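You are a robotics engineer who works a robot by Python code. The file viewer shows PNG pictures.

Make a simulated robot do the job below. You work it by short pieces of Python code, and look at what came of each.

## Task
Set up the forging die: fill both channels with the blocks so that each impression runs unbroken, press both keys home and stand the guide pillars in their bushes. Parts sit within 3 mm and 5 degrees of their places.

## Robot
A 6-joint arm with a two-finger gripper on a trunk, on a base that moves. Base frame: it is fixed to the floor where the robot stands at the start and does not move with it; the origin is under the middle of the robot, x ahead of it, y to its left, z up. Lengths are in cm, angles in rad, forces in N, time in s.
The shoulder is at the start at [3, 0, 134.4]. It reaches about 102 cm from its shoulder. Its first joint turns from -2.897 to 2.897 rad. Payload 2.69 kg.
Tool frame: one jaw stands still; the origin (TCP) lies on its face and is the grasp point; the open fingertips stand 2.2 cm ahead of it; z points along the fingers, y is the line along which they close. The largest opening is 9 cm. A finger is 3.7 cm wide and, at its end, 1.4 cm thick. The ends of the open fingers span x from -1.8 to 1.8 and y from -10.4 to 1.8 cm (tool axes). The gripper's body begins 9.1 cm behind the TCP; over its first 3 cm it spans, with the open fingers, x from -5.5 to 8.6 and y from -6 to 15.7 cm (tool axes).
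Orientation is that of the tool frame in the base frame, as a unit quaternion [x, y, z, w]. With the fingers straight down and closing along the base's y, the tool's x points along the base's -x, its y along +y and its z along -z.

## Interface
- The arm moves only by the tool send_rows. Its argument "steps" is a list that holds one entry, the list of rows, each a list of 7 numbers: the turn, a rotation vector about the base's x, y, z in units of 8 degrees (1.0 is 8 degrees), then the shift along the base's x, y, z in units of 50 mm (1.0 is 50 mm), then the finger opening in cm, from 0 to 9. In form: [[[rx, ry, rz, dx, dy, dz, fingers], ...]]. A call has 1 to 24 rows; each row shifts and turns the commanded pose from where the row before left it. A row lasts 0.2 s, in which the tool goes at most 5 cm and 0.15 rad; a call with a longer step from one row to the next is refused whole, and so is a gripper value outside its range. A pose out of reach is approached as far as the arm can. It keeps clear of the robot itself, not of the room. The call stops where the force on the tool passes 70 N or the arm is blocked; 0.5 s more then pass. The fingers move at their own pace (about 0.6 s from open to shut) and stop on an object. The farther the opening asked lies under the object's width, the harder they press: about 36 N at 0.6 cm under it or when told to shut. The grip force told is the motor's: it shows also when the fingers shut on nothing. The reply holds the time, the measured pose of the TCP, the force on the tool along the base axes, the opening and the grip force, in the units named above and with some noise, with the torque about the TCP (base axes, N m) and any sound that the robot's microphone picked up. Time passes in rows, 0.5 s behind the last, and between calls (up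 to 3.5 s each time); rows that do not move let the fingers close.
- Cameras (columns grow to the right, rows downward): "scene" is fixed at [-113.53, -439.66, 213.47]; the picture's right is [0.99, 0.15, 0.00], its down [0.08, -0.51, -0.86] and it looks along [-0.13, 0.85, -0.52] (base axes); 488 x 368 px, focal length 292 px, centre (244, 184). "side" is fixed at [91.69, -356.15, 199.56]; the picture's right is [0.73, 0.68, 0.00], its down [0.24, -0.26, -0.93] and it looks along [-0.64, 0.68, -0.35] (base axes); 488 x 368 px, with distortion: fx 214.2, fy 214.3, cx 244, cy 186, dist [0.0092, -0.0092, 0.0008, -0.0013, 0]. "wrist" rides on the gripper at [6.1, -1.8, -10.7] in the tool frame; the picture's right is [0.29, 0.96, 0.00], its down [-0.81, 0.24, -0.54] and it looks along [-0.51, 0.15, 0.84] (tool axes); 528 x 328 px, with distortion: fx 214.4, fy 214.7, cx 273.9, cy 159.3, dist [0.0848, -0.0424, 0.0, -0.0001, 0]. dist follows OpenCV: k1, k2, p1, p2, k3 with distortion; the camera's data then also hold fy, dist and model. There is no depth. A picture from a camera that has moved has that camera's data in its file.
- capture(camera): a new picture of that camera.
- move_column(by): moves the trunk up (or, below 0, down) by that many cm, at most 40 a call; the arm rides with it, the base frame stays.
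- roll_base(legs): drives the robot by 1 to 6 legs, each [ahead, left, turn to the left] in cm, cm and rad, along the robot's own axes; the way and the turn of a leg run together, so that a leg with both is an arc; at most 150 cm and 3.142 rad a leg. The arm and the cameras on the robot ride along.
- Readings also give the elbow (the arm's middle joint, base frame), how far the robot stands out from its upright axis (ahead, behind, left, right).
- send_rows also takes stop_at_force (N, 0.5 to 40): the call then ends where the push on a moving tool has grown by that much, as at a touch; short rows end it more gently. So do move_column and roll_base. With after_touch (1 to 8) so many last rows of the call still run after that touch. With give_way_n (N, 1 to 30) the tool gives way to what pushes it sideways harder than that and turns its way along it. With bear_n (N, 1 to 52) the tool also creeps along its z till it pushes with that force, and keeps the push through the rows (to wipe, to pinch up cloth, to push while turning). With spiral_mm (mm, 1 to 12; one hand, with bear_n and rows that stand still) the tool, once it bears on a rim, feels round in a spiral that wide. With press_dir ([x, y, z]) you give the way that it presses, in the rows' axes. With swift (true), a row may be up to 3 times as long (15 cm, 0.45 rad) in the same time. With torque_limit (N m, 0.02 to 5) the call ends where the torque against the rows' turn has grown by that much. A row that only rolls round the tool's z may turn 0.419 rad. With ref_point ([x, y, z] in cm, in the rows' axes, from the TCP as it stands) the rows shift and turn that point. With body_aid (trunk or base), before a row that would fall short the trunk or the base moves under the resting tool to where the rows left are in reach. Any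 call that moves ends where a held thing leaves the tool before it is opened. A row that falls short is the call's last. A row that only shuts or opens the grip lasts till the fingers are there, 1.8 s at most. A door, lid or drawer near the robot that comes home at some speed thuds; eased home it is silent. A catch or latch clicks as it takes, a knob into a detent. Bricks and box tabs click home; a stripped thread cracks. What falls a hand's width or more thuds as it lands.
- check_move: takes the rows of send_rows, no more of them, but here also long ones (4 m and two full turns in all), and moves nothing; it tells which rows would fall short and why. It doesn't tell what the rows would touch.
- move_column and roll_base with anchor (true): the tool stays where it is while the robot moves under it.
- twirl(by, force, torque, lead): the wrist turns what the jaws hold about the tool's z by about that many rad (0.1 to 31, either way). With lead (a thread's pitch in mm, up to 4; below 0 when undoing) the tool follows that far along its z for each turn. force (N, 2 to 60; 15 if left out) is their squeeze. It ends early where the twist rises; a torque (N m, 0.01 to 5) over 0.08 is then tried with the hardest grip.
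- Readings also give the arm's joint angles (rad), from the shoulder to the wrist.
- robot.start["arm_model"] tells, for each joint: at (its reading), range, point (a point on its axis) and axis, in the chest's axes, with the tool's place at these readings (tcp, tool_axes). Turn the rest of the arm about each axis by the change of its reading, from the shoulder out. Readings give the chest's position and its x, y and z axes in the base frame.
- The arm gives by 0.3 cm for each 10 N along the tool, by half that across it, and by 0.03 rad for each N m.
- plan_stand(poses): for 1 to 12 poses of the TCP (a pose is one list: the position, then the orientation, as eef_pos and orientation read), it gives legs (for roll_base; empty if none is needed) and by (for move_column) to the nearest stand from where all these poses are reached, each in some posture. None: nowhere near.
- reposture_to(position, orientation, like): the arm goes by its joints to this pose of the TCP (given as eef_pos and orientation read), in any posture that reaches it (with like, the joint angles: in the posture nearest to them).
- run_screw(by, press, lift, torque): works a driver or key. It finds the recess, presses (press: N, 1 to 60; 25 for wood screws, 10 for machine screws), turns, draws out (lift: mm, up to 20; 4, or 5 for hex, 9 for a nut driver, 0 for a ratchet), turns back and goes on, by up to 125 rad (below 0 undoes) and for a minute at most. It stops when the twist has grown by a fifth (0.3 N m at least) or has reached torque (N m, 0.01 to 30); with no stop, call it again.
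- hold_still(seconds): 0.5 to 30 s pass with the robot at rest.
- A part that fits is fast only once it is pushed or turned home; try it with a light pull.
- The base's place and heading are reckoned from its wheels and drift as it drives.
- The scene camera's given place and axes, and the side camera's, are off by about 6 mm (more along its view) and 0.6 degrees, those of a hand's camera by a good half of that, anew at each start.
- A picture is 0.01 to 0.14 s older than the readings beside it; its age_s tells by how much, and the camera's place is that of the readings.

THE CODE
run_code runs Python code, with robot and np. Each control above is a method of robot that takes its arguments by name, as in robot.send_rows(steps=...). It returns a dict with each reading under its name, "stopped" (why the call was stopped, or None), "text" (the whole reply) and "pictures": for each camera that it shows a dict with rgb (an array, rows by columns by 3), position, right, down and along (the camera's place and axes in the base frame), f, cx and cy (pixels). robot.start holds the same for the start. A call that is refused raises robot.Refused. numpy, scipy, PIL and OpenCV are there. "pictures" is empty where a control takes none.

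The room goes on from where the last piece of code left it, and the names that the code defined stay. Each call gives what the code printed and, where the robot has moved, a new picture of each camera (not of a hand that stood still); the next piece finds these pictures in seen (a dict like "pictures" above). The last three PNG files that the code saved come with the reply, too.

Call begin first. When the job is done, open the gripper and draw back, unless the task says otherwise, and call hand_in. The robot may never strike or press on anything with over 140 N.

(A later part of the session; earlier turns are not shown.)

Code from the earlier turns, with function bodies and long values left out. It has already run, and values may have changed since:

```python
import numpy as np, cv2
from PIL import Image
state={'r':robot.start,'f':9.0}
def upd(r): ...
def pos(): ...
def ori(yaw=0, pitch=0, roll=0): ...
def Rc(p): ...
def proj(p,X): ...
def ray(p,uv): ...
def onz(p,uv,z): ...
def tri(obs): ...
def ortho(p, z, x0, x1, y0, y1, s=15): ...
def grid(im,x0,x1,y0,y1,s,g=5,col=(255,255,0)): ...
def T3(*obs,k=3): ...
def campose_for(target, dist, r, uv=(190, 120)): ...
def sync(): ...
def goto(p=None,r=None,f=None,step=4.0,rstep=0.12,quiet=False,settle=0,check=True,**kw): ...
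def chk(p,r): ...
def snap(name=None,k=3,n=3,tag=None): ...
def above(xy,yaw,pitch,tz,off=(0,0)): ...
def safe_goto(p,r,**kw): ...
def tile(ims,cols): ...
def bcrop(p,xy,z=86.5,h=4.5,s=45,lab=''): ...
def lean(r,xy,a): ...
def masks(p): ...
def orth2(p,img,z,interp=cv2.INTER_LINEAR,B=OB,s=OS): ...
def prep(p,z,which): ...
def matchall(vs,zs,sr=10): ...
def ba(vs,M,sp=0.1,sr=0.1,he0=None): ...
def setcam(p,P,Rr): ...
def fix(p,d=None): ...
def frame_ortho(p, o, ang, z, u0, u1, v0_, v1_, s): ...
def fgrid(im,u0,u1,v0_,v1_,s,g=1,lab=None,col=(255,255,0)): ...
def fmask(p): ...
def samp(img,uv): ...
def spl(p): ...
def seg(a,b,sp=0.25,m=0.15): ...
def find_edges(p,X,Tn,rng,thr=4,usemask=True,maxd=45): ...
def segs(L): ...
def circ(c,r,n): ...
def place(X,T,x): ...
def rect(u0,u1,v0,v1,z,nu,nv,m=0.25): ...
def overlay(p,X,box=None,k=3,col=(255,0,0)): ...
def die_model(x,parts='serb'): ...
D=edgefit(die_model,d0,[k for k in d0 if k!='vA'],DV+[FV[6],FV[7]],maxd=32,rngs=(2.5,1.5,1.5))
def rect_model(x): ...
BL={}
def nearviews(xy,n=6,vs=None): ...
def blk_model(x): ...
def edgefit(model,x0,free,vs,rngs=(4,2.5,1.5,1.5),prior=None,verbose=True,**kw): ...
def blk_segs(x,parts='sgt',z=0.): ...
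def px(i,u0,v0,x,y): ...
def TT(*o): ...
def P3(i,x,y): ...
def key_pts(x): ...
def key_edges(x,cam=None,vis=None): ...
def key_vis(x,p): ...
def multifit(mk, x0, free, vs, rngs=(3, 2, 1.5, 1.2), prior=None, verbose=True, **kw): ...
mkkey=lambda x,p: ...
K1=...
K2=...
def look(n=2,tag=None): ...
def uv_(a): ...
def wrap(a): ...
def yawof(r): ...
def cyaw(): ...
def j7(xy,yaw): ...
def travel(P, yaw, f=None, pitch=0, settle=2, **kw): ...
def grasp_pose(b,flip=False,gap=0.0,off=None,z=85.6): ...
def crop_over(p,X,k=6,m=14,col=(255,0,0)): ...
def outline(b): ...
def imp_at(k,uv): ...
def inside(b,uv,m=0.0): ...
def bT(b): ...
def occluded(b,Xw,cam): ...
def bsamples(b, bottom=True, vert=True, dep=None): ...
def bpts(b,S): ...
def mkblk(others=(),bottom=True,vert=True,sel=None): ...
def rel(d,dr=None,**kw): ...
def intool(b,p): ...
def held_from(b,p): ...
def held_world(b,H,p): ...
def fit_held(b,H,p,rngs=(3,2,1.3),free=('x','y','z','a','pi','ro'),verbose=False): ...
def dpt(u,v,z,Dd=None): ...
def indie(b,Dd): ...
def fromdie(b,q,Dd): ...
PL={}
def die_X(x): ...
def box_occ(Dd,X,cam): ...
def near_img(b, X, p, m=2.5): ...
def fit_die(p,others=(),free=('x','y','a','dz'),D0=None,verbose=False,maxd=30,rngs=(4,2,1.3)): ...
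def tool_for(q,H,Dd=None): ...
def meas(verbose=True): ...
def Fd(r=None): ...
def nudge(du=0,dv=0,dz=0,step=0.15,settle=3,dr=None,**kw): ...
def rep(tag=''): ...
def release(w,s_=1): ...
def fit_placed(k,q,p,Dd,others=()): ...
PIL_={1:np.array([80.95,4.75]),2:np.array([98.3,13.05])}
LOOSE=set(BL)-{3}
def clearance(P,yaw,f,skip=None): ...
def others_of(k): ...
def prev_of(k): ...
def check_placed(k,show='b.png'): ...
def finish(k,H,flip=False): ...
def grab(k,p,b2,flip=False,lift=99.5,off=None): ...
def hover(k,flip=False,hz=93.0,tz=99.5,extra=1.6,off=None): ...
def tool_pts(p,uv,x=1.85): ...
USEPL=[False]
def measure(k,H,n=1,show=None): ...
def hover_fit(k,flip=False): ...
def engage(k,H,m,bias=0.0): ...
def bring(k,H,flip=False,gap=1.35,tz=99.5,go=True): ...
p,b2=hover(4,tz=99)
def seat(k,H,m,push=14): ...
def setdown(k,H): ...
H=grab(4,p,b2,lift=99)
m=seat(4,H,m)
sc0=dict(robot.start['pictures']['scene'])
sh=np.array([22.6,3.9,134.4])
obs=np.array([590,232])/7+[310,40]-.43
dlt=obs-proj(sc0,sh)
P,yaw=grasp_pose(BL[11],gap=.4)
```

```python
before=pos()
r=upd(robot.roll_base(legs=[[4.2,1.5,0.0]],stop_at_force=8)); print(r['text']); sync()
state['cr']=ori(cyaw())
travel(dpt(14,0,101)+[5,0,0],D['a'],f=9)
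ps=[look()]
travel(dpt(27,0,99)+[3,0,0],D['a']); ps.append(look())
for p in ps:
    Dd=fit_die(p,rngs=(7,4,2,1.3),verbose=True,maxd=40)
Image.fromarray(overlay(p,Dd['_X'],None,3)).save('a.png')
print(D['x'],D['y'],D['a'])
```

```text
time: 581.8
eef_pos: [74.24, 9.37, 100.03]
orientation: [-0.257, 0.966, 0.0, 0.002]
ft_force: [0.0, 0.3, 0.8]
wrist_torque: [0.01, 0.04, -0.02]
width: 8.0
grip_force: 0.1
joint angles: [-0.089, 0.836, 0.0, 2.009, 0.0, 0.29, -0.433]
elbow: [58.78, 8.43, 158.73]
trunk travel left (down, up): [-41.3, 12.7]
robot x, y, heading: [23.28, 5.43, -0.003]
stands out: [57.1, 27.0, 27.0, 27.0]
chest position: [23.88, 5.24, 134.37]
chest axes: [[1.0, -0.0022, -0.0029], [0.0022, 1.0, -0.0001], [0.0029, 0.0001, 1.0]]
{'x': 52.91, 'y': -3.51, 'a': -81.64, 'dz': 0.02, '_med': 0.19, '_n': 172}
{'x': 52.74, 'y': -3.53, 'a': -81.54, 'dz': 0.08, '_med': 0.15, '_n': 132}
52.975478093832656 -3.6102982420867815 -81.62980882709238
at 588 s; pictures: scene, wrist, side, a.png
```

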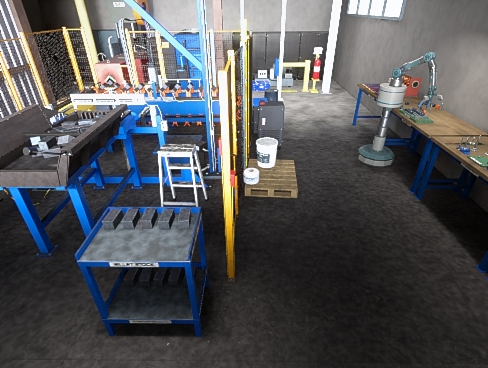

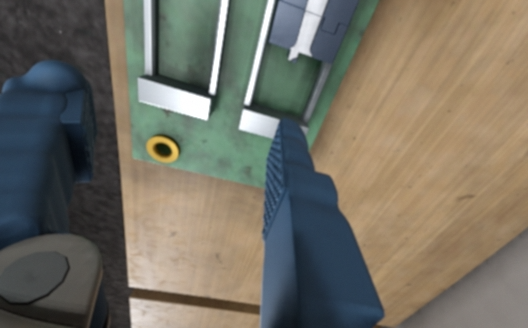

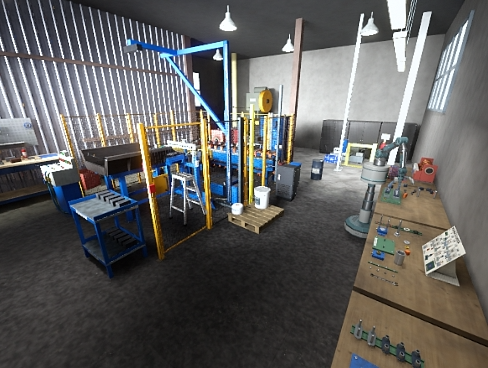

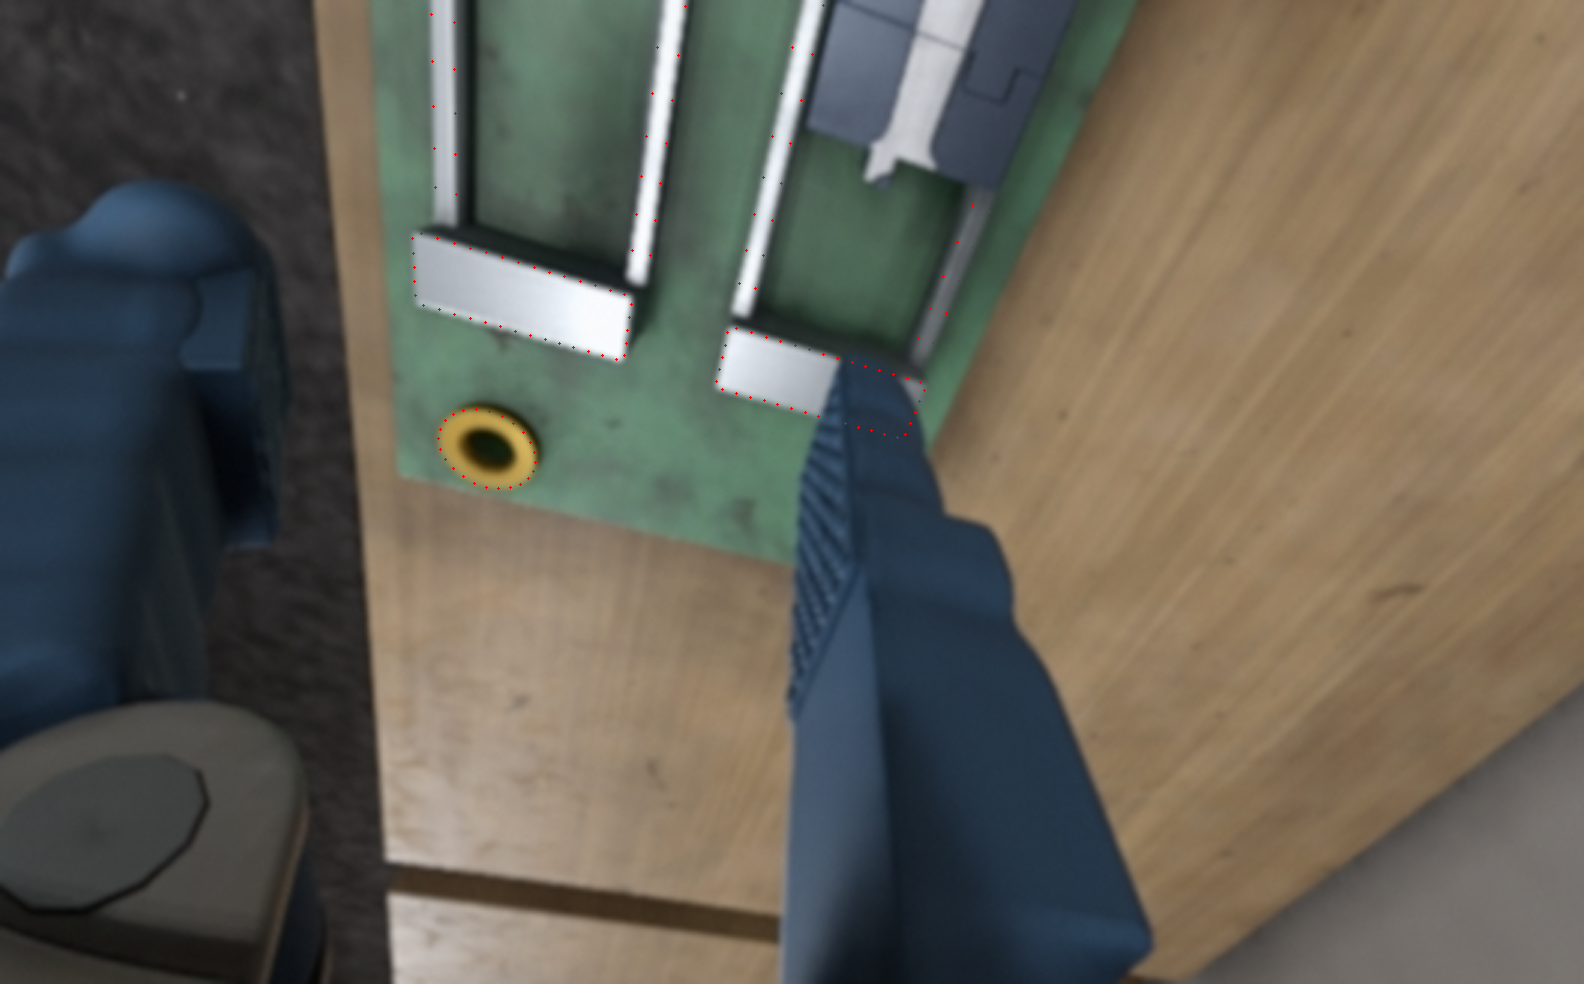

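```python
for o in [D,K1,K2]+[BL[k] for k in LOOSE]: o['x']-=0.1; o['y']+=0.07
for k in PIL_: PIL_[k]=PIL_[k]+[-.1,.07]
PL[14][0]=8.3
_m=measure
def measure(k,H,n=1,show=None):
    b=BL[k]; p=look(n=n); bh=held_world(b,H,p); Dd=fit_die(p,[bh],rngs=(3,1.5)); q=indie(bh,Dd); j=prev_of(k)
    X=[Dd['_X']]; med=Dd['_med']
    o=BL[j]; qj=PL[j]
    if not USEPL[0]:
        oth=[fromdie(BL[m],PL[m],Dd) for m in PL if m!=j]
        def sel(S,X): return ~box_occ(Dd,X,p['position'])&~near_img(bh,X,p,2)&((S[:,0]<len(outline(o))-5))
        mk=mkblk(oth,bottom=False,vert=False,sel=sel)
        bj=multifit(mk,fromdie(o,PL[j],Dd),['x','y','a'],[p],rngs=(2.5,1.5,1.2),verbose=False,prior=dict(a=.25,x=.2,y=.2)); qj=indie(bj,Dd); med=bj['_med']
        X.append(mk(bj,p)(bj)[0])
    a=np.radians(qj[3]); tu=PL[j][0]+o['l']/2+b['l']/2; tv=qj[1]+o['tv']+np.sin(a)*(o['l']/2+.8)
    gv=q[1]+b['gv']-np.sin(np.radians(q[3]))*b['l']/2
    m=dict(p=p,Dd=Dd,q=q,qj=qj,gap=q[0]-tu,dv=gv-tv,bh=bh)
    print('  q',q,'gap %.2f dv %.3f'%(m['gap'],m['dv']),'F',Fd(),'med %.2f'%med,'STOP' if state['r']['stopped'] else '')
    if show:
        X.append(mkblk(bottom=False,vert=False)(bh,p)(bh)[0]); Image.fromarray(overlay(p,np.concatenate(X),(100,0,380,230),4)).save(show)
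    return m
travel([72,0,100],60,f=6.8,settle=0); travel([82,22,100],105,settle=0)
p,b2=hover(11); print(state['r']['joint angles'])
```

```text
hover fit [ 0.19 -0.08 -0.57] med 0.15 n 150 [(2.6, 'wall'), (5.1, 10), (7.1, 9)]
[-0.401, 1.354, 0.0, 0.944, 0.007, 0.838, -1.506]
at 598 s; pictures: scene, wrist, side, hover.png
```

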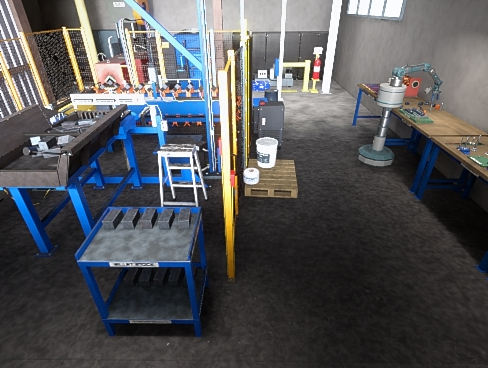

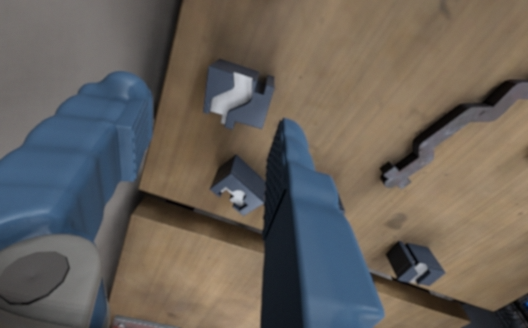

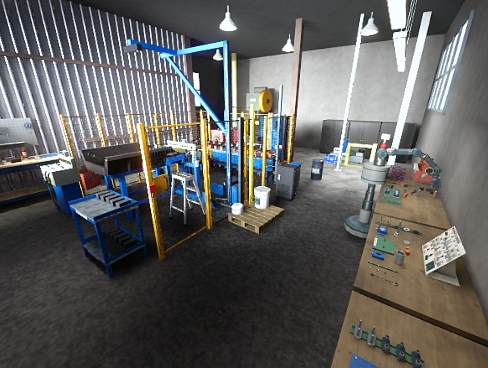

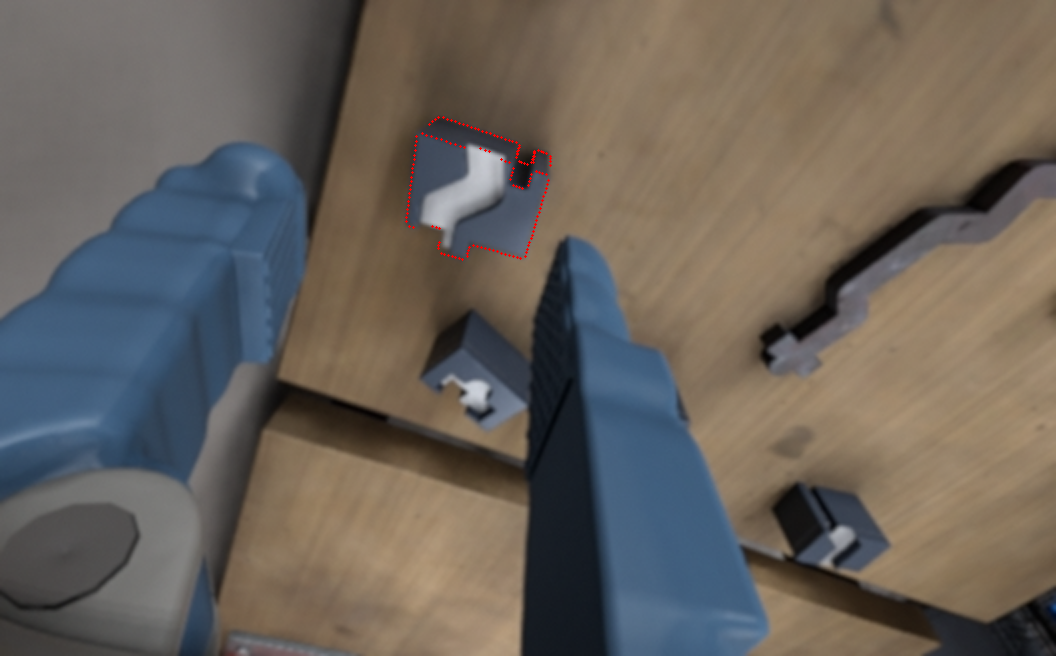

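```python
print(chk(state['cp']+[0.2,0,-7.6],state['cr'])['text'])
H=grab(11,p,b2,lift=100)
travel([78,22,100],100,settle=0); travel([66,-4,100],-30,settle=0)
m=bring(11,H); m=engage(11,H,m); m=seat(11,H,m); finish(11,H); check_placed(11)
```

```text
every row is in reach
at depth [ 0.23 -0.02 -0.01] 0.14278694384057644
width 5.18 grip 31.7 [0.7, 0.2, -0.3]
closed [ 0.15 -2.64 -0.16] [-0.19  0.17  0.22] med 0.19
F [-0.4, -0.4, -6.2] w 5.18
held [ 0.13 -2.65 -0.13] [0.11 0.17 0.22] med 0.19 n 102
held [ 0.16 -2.64 -0.14] [ 0.   -0.29 -0.21] med 0.16 n 104
  q [16.17 -6.2  93.86  0.09] gap 1.30 dv 0.101 F [-0.06  0.31 -5.4 ] med 0.17 
  q [16.23 -6.43 90.43  0.05] gap 1.36 dv -0.164 F [ 0.1  -0.01 -5.6 ] med 0.25 
  q [16.16 -6.33 89.27  0.13] gap 1.29 dv -0.018 F [-0.17 -0.48 -5.7 ] med 0.13 
  q [15.83 -6.42 89.2   0.22] gap 0.96 dv -0.097 F [-0.17  0.23 -5.4 ] med 0.14 
  q [15.93 -6.3  89.18  0.09] gap 1.06 dv -0.005 F [-0.41 -0.75 -5.5 ] med 0.15 
  q [15.55 -6.37 89.23  0.04] gap 0.68 dv -0.054 F [ 0.34  0.25 -6.1 ] med 0.10 
  q [15.33 -6.37 89.23  0.12] gap 0.47 dv -0.072 F [ 0.81 -0.02 -5.1 ] med 0.12 
  q [15.1  -6.3  89.22  0.07] gap 0.23 dv 0.007 F [-0.37 -0.45 -5.9 ] med 0.11 
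  q [15.05 -6.31 88.95  0.11] gap 0.18 dv -0.014 F [-0.02 -0.81 -6.  ] med 0.09 
  q [14.97 -6.3  89.03  0.19] gap 0.10 dv 0.016 F [ 1.17 -1.69 -5.9 ] med 0.16 STOP
  q [14.93 -6.29 89.05  0.26] gap 0.06 dv 0.029 F [ 3.12 -2.18 -5.9 ] med 0.20 STOP
  q [14.94 -6.3  88.82  0.17] gap 0.07 dv 0.041 F [ 0.78 -0.22 -5.5 ] med 0.15 STOP
placed 11 [14.91 -6.29 88.95  0.87] nominal u 15.03 v -6.37 med 0.15
at 638 s; pictures: scene, wrist, side, held.png, a.png, b.png
```

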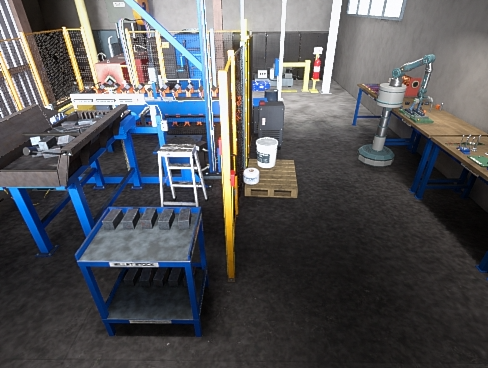

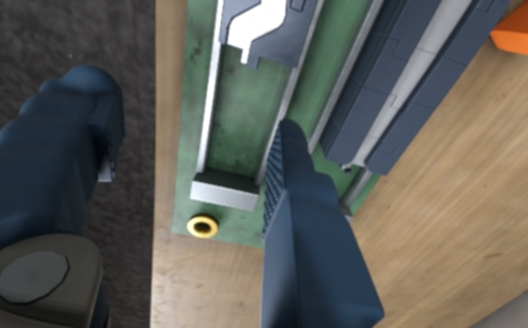

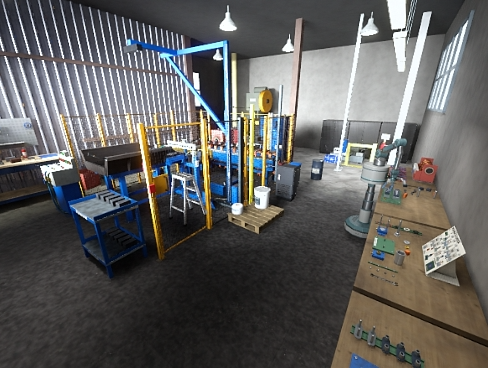

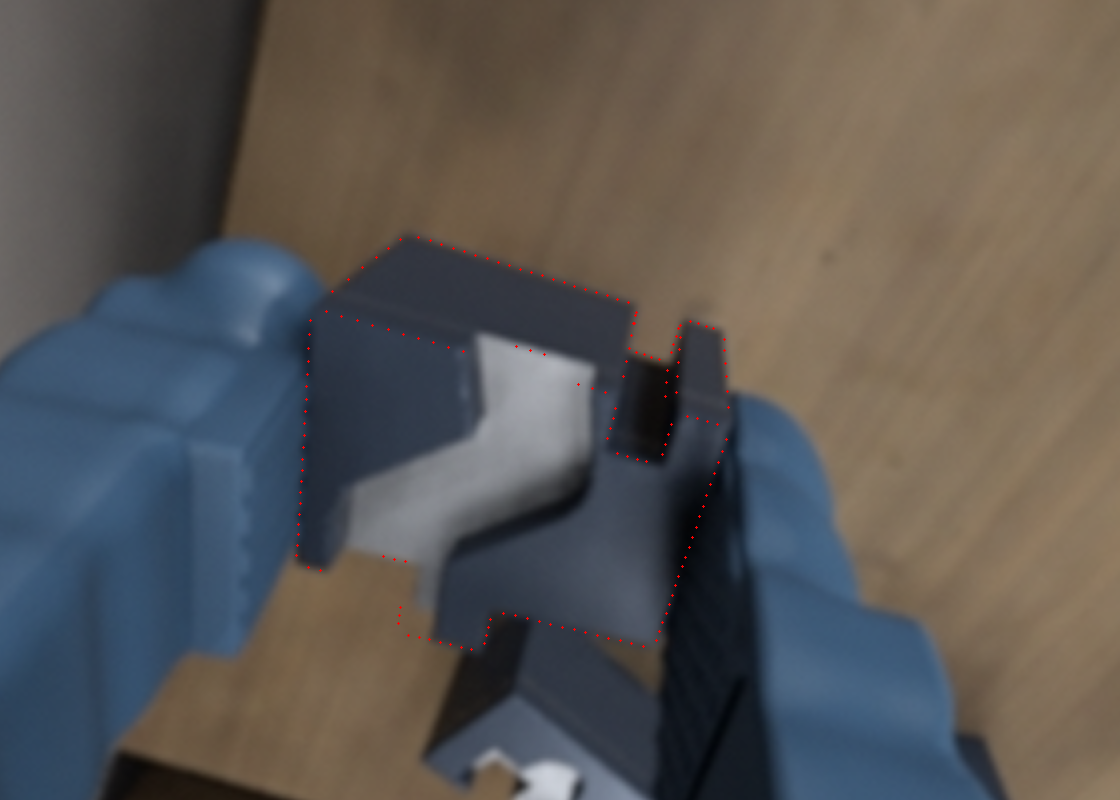

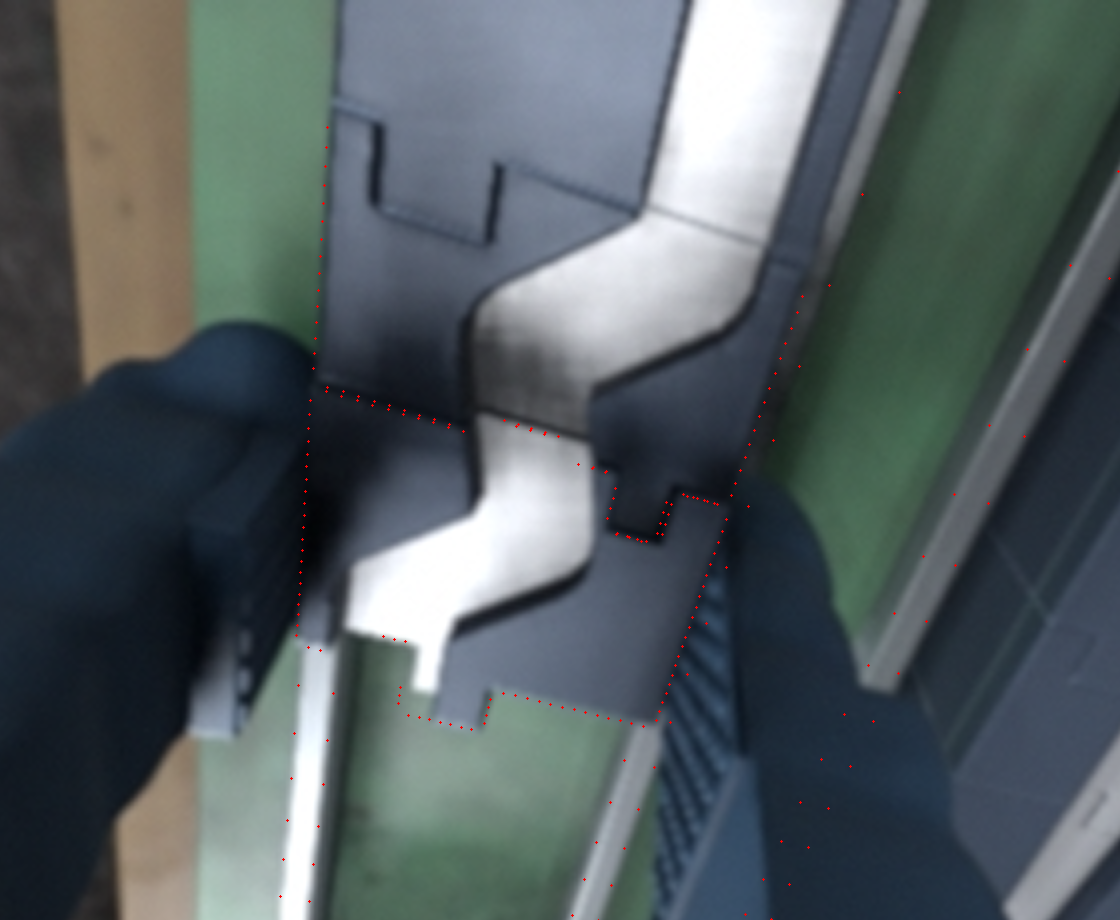

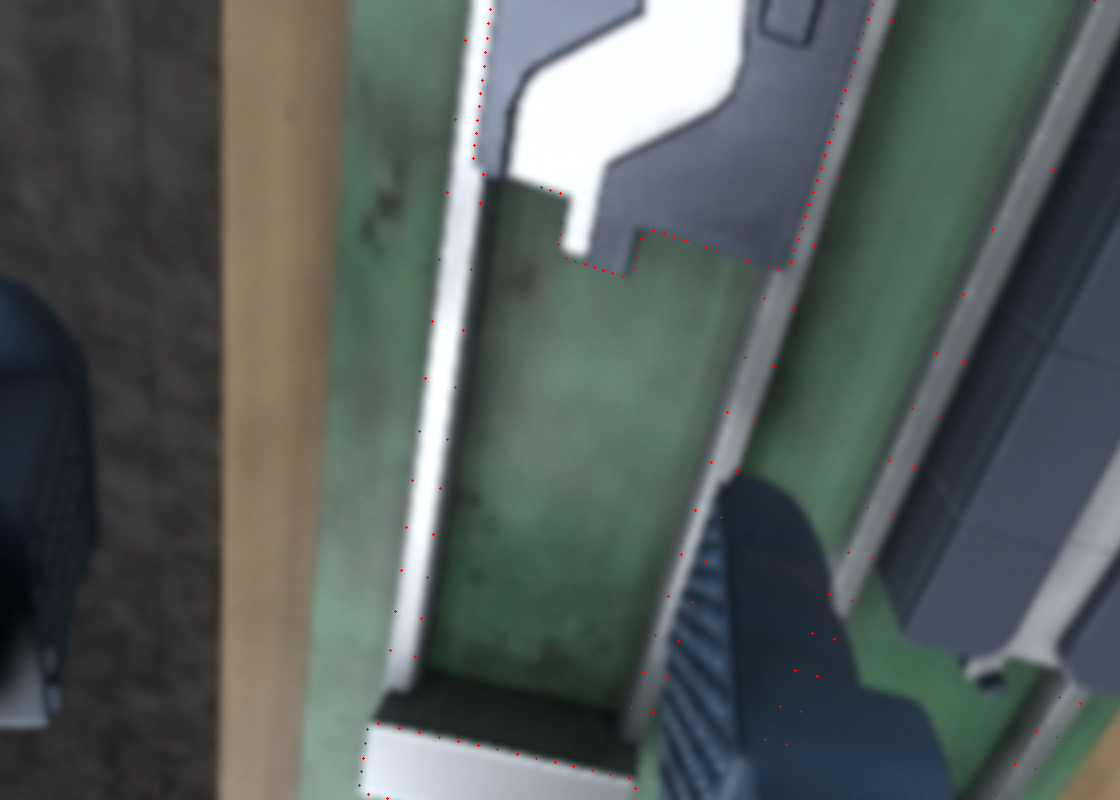

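```python
travel([54,-16,100],cyaw(),settle=0); travel([64,5,100],-30,settle=0); travel([56,18,99],-18)
print(state['r']['joint angles'])
for fl in (True,False):
    P,yaw=grasp_pose(BL[2],fl,gap=.4)
    for dz in (8,0): print(fl,P,dz,chk(P+[0,0,dz],ori(yaw))['text'][:150])
```

```text
[-0.419, 0.771, 0.0, 2.457, 0.077, -0.094, 0.653]
True [47.35 21.24 85.6 ] 8 every row is in reach
True [47.35 21.24 85.6 ] 0 every row is in reach
False [45.48 15.51 85.6 ] 8 would fall short: row 1 (row 1: the arm would meet the robot's body; short by 5.6 cm and 1.449 rad; the last pose is in reach with the trunk moved by 
False [45.48 15.51 85.6 ] 0 would fall short: row 1 (row 1: the arm would meet the robot's body; short by 8.0 cm and 1.449 rad; no clear posture reaches the last pose from here;
at 643 s; pictures: scene, wrist, side
```

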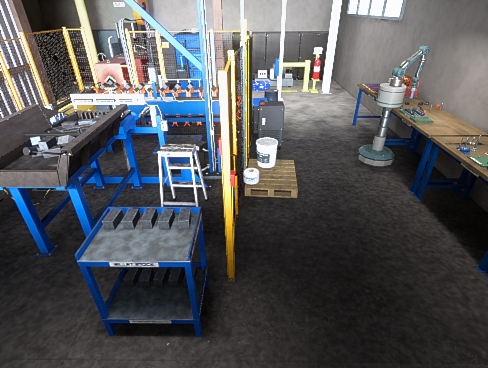

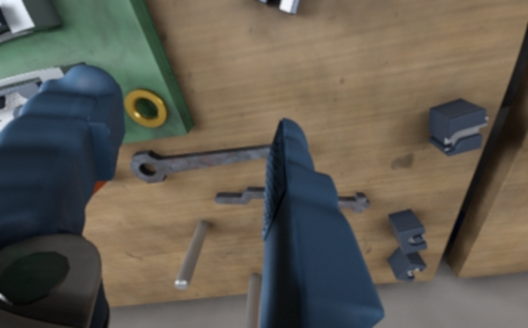

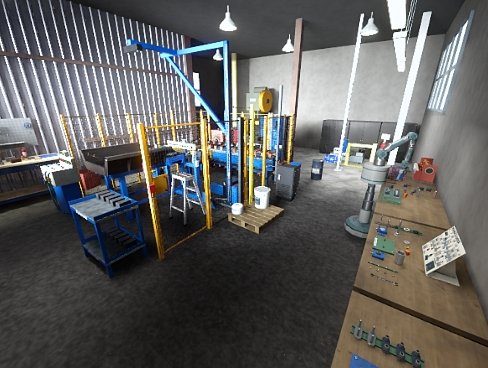

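```python
p,b2=hover(2,flip=True,tz=97); H=grab(2,p,b2,flip=True,lift=97)
travel([64,8,99],-10,settle=0); travel([64,-23,99],98,settle=0)
USEPL[0]=True
m=bring(2,H,flip=True,tz=97); print(state['r']['joint angles'])
```

```text
Traceback (most recent call last):
  File "code69", line 2, in <module>
    p,b2=hover(2,flip=True,tz=97); H=grab(2,p,b2,flip=True,lift=97)
         ~~~~~^^^^^^^^^^^^^^^^^^^
  File "code47", line 7, in hover
    travel([P[0],P[1],tz],yaw,f=b['w']+extra,settle=0); travel([P[0],P[1],hz],yaw)
    ~~~~~~^^^^^^^^^^^^^^^^^^^^^^^^^^^^^^^^^^^^^^^^^^^^
  File "code26", line 27, in travel
    raise RuntimeError(t)
RuntimeError: would fall short: row 3 (row 3: joint 3 at its end (1 is at the shoulder); short by 1.1 cm and 0.0 rad; the last pose is in reach with the trunk moved by 5.0 cm; with body_aid the robot looks for a place from which the rows are in reach)
at 643 s; pictures: scene, wrist, side
```

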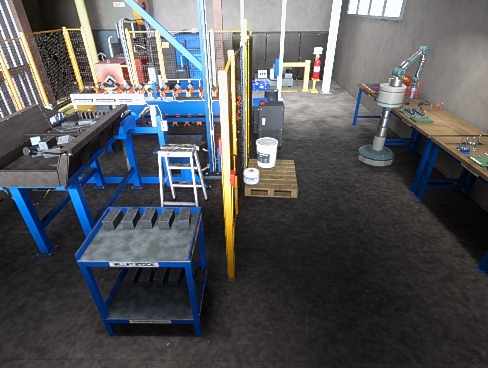

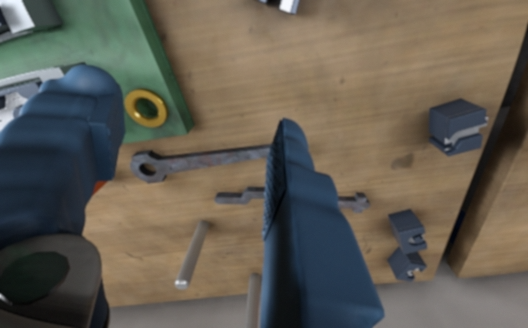

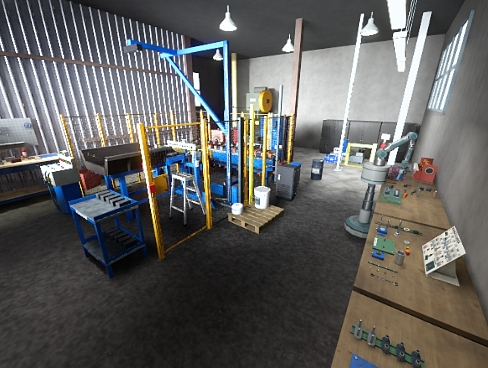

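```python
travel([55,21,94],-18,f=6.8,settle=0)
p,b2=hover(2,flip=True,tz=93,hz=92.5); H=grab(2,p,b2,flip=True,lift=92.5)
travel([57,19,96],-18,settle=0)
travel([66,6,99],-10,settle=0); travel([64,-23,99],98,settle=0)
USEPL[0]=True
m=bring(2,H,flip=True,tz=96); print(state['r']['joint angles'])
```

```text
hover fit [ 0.19 -0.06  0.6 ] med 0.23 n 140 [(17.9, 7), (28.8, 'K1'), (32.5, 9)]
at depth [-0.02 -0.17 -0.23] 0.2742071092380911
width 5.21 grip 33.1 [1.1, -1.5, 0.8]
closed [-0.35 -2.64 -0.39] [-179.6    -0.05    0.08] med 0.23
F [0.3, 0.7, -4.4] w 5.21
held [-0.35 -2.61 -0.41] [-179.86   -0.05    0.08] med 0.10 n 93
held [-0.3  -2.62 -0.45] [-179.76    0.58   -0.11] med 0.12 n 94
  q [19.94 -6.33 93.82 -0.05] gap 1.57 dv -0.076 F [-0.75 -0.29 -5.6 ] med 0.17 
  q [19.58 -6.37 90.53 -0.02] gap 1.21 dv -0.122 F [-0.24 -0.27 -4.4 ] med 0.19 
  q [19.39 -6.33 89.13 -0.04] gap 1.02 dv -0.077 F [-0.13 -2.91 -5.4 ] med 0.21 
[0.967, 1.072, 0.0, 2.213, -0.016, -0.136, -2.669]
at 668 s; pictures: scene, wrist, side, hover.png, held.png, a.png
```

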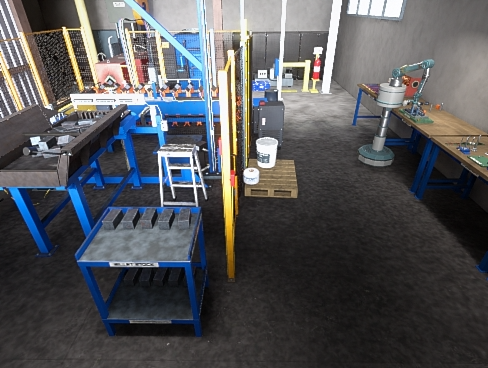

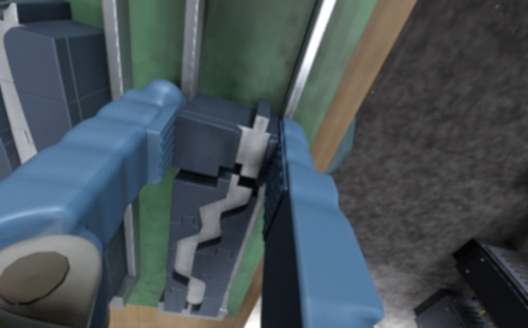

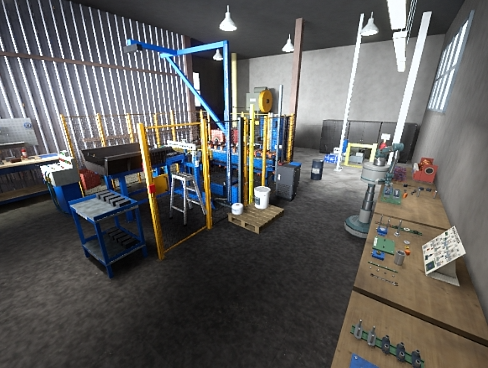

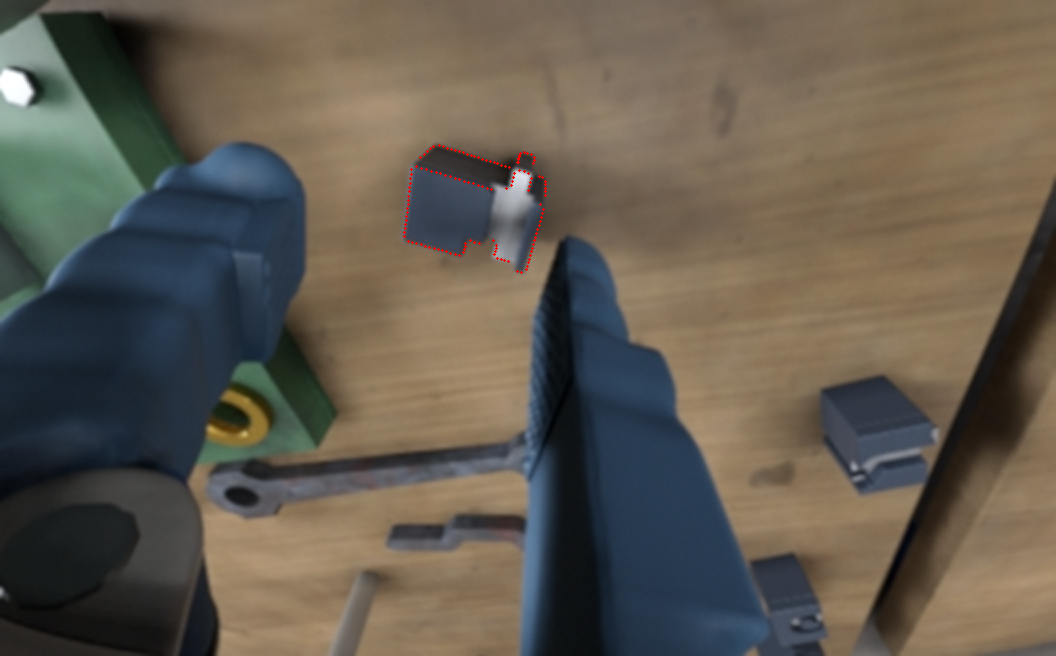

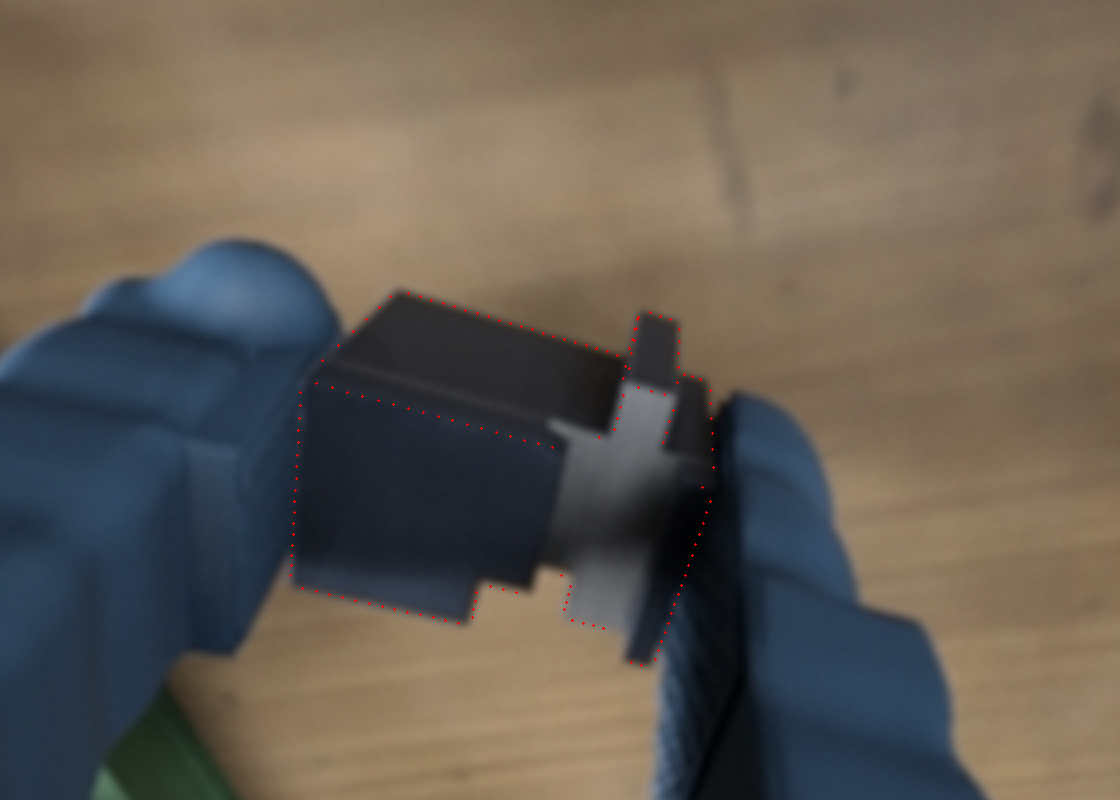

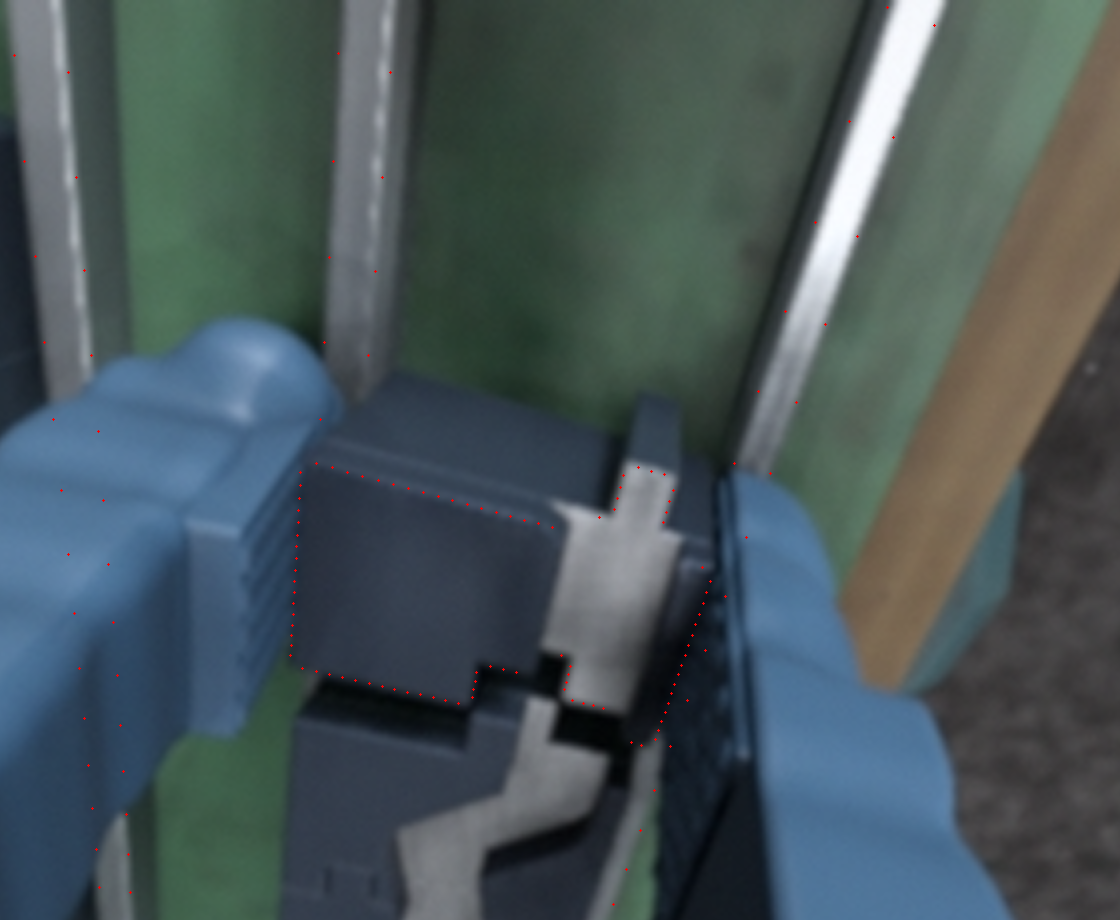

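```python
VB=-0.02
m=engage(2,H,m); m=seat(2,H,m); finish(2,H,flip=True); USEPL[0]=False; VB=0.02
travel(state['cp']+[0,0,3],cyaw(),settle=0); travel([62,-24,98],98,settle=0); travel([62,-24,98],D['a'],settle=0); check_placed(2)
travel([56,-20,99],cyaw(),settle=0); travel([68,10,99],30,settle=0)
p,b2=hover(7,tz=99)
```

```text
q [19.47 -6.33 89.16  0.02] gap 1.11 dv -0.084 F [-1.47 -2.41 -5.2 ] med 0.11 
  q [18.98 -6.35 89.12 -0.04] gap 0.61 dv -0.098 F [-0.43 -0.85 -4.5 ] med 0.18 
  q [18.87 -6.38 89.18 -0.08] gap 0.50 dv -0.133 F [ 0.72  0.1  -5.  ] med 0.20 
  q [18.62 -6.35 89.15 -0.1 ] gap 0.25 dv -0.095 F [-0.14 -0.28 -3.5 ] med 0.16 
  q [18.66 -6.36 88.99 -0.02] gap 0.29 dv -0.108 F [-0.27  0.24 -5.4 ] med 0.20 
  q [18.33 -6.34 88.98 -0.14] gap -0.03 dv -0.089 F [10.85 -6.65 -3.7 ] med 0.23 
  q [18.32 -6.36 88.87 -0.15] gap -0.04 dv -0.106 F [ 4.18 -1.83  2.8 ] med 0.15 
placed 2 [18.39 -6.28 88.95  0.09] nominal u 18.49 v -6.37 med 0.24
hover fit [ 0.03  0.02 -0.82] med 0.29 n 142 [(10.0, 9), (19.5, 10), (32.9, 'K2')]
at 702 s; pictures: scene, wrist, side, a.png, b.png, hover.png
```

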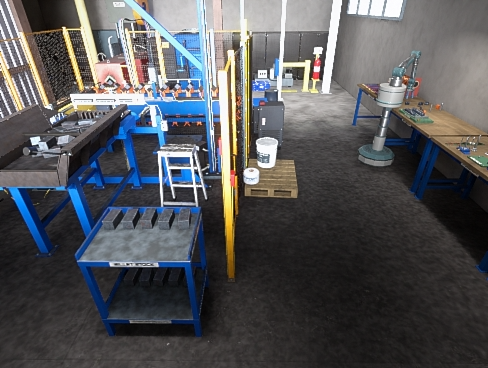

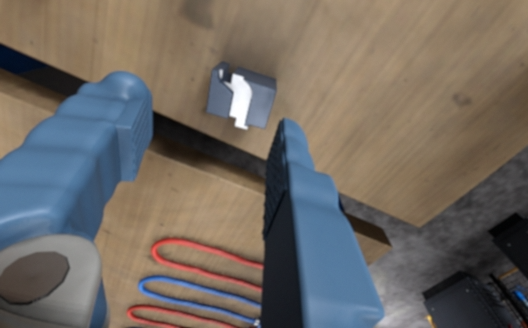

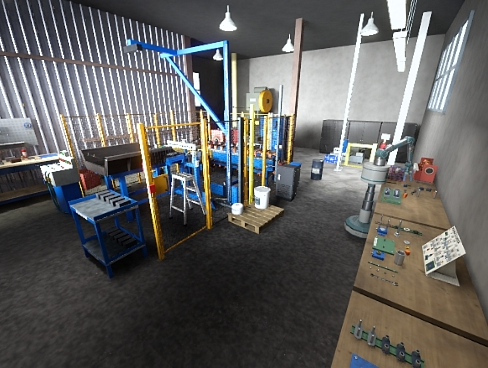

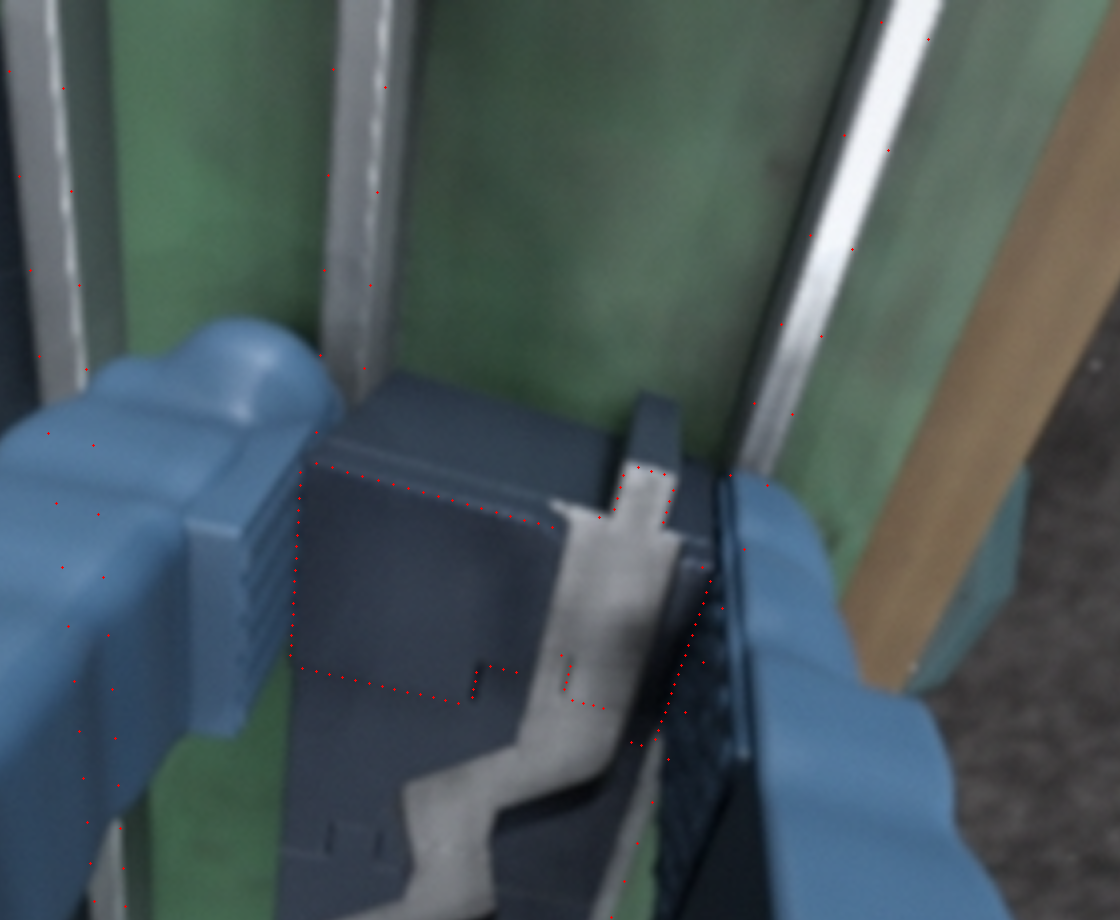

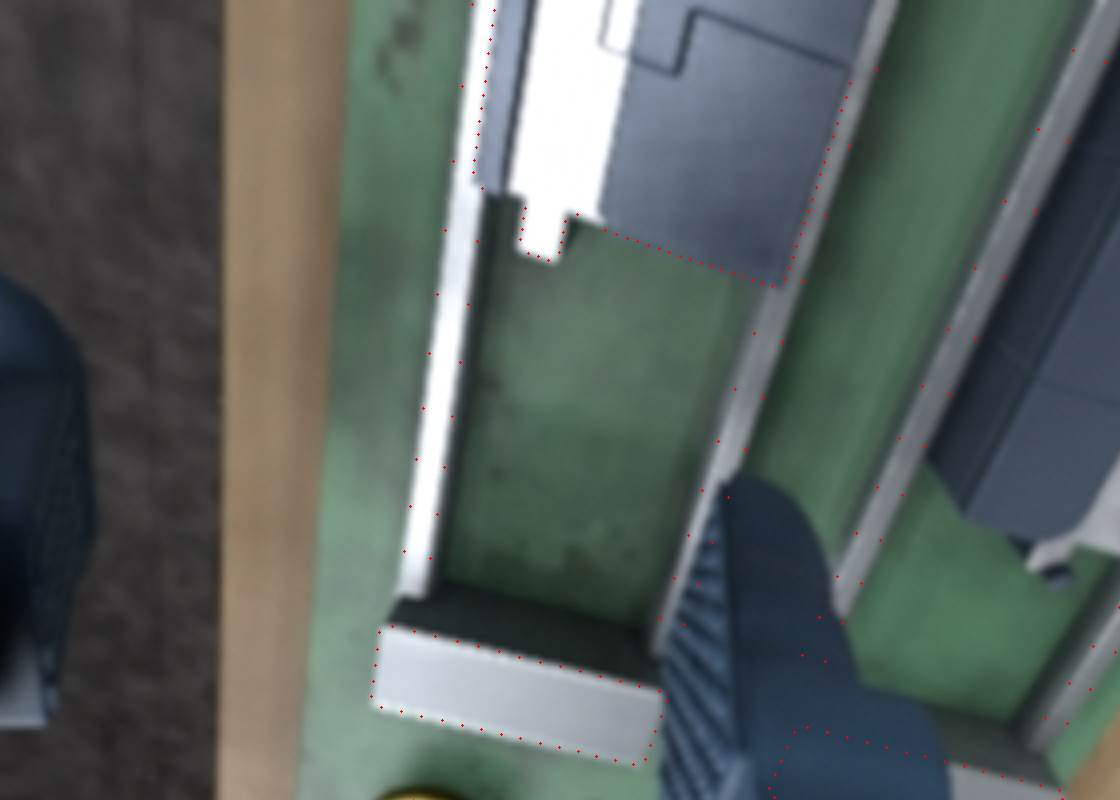

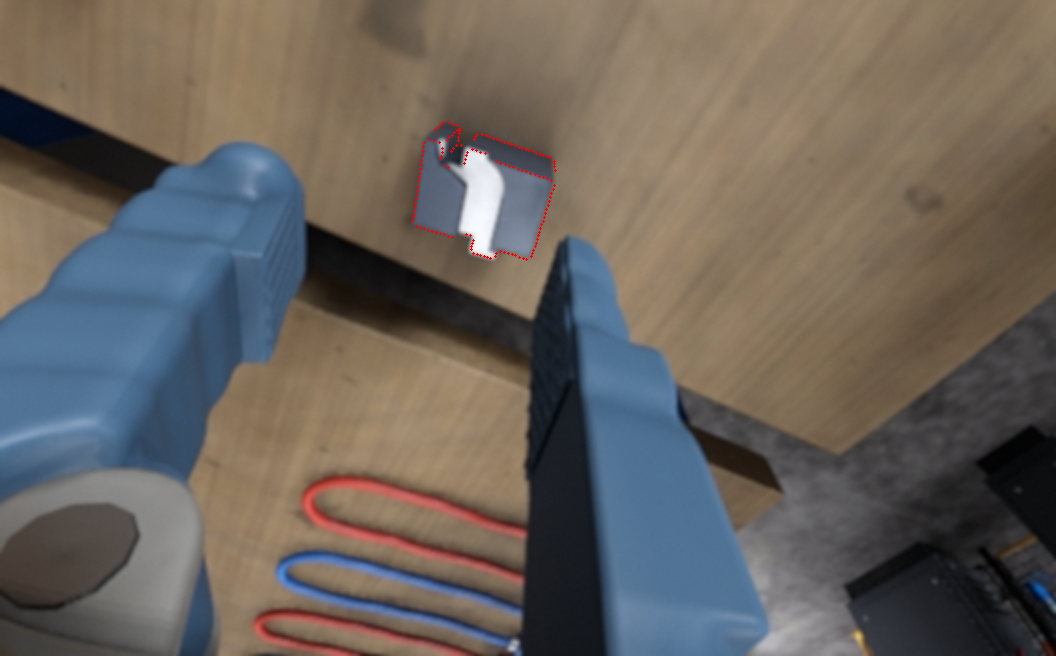

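```python
H=grab(7,p,b2,lift=99); travel([68,8,99],20,settle=0); travel([60,-20,99],D['a'],settle=0)
m=bring(7,H,tz=97); m=engage(7,H,m); m=seat(7,H,m); finish(7,H); check_placed(7,show=None)
travel([58,-24,100],cyaw(),settle=0); travel([72,10,100],60,settle=0)
p,b2=hover(10,flip=True,tz=100,extra=1.5)
```

```text
at depth [0.26 0.07 0.06] -0.011410913840052217
width 5.16 grip 32.0 [1.3, 0.8, 0.4]
closed [ 0.15 -2.66 -0.34] [ 0.33  0.06 -0.29] med 0.18
F [0.5, -0.2, -5.6] w 5.16
held [ 0.08 -2.67 -0.2 ] [ 0.51  0.06 -0.29] med 0.19 n 97
held [ 0.13 -2.68 -0.26] [ 0.59 -0.47  0.23] med 0.12 n 103
  q [23.22 -6.08 93.73  0.27] gap 1.46 dv 0.211 F [ 0.51  0.03 -6.1 ] med 0.25 
  q [23.18 -6.32 90.49 -0.21] gap 1.42 dv -0.007 F [-0.18  0.84 -6.1 ] med 0.12 
  q [23.33 -6.39 89.24 -0.17] gap 1.57 dv -0.083 F [ 0.48 -0.17 -5.2 ] med 0.11 
  q [22.69 -6.35 89.17 -0.15] gap 0.93 dv -0.062 F [-0.03 -0.2  -5.8 ] med 0.13 
  q [22.25 -6.33 89.23 -0.23] gap 0.49 dv -0.054 F [ 0.59 -0.79 -5.4 ] med 0.14 
  q [21.95 -6.31 89.29 -0.17] gap 0.19 dv -0.012 F [ 0.74 -1.83 -4.5 ] med 0.12 
  q [21.97 -6.32 88.95 -0.13] gap 0.21 dv -0.041 F [ 0.33 -1.16 -4.9 ] med 0.11 
  q [21.85 -6.31 88.89  0.29] gap 0.09 dv -0.054 F [ 9.25  0.36 -7.6 ] med 0.11 
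  q [21.85 -6.3  88.89  0.5 ] gap 0.09 dv -0.077 F [19.73 -4.01 -8.4 ] med 0.11 
  q [21.37 -6.29 89.04  0.59] gap -0.39 dv -0.003 F [ 1.31 -1.41 -6.1 ] med 0.10 STOP
  q [21.41 -6.29 88.9   0.54] gap -0.35 dv -0.017 F [-0.31 -0.76  3.4 ] med 0.13 
placed 7 [21.3  -6.29 88.95  0.7 ] nominal u 21.86 v -6.37 med 0.21
hover fit [ 0.16  0.03 -0.17] med 0.21 n 134 [(0.7, 9), (6.2, 'wall'), (14.7, 'K2')]
at 754 s; pictures: scene, wrist, side, held.png, a.png, hover.png
```

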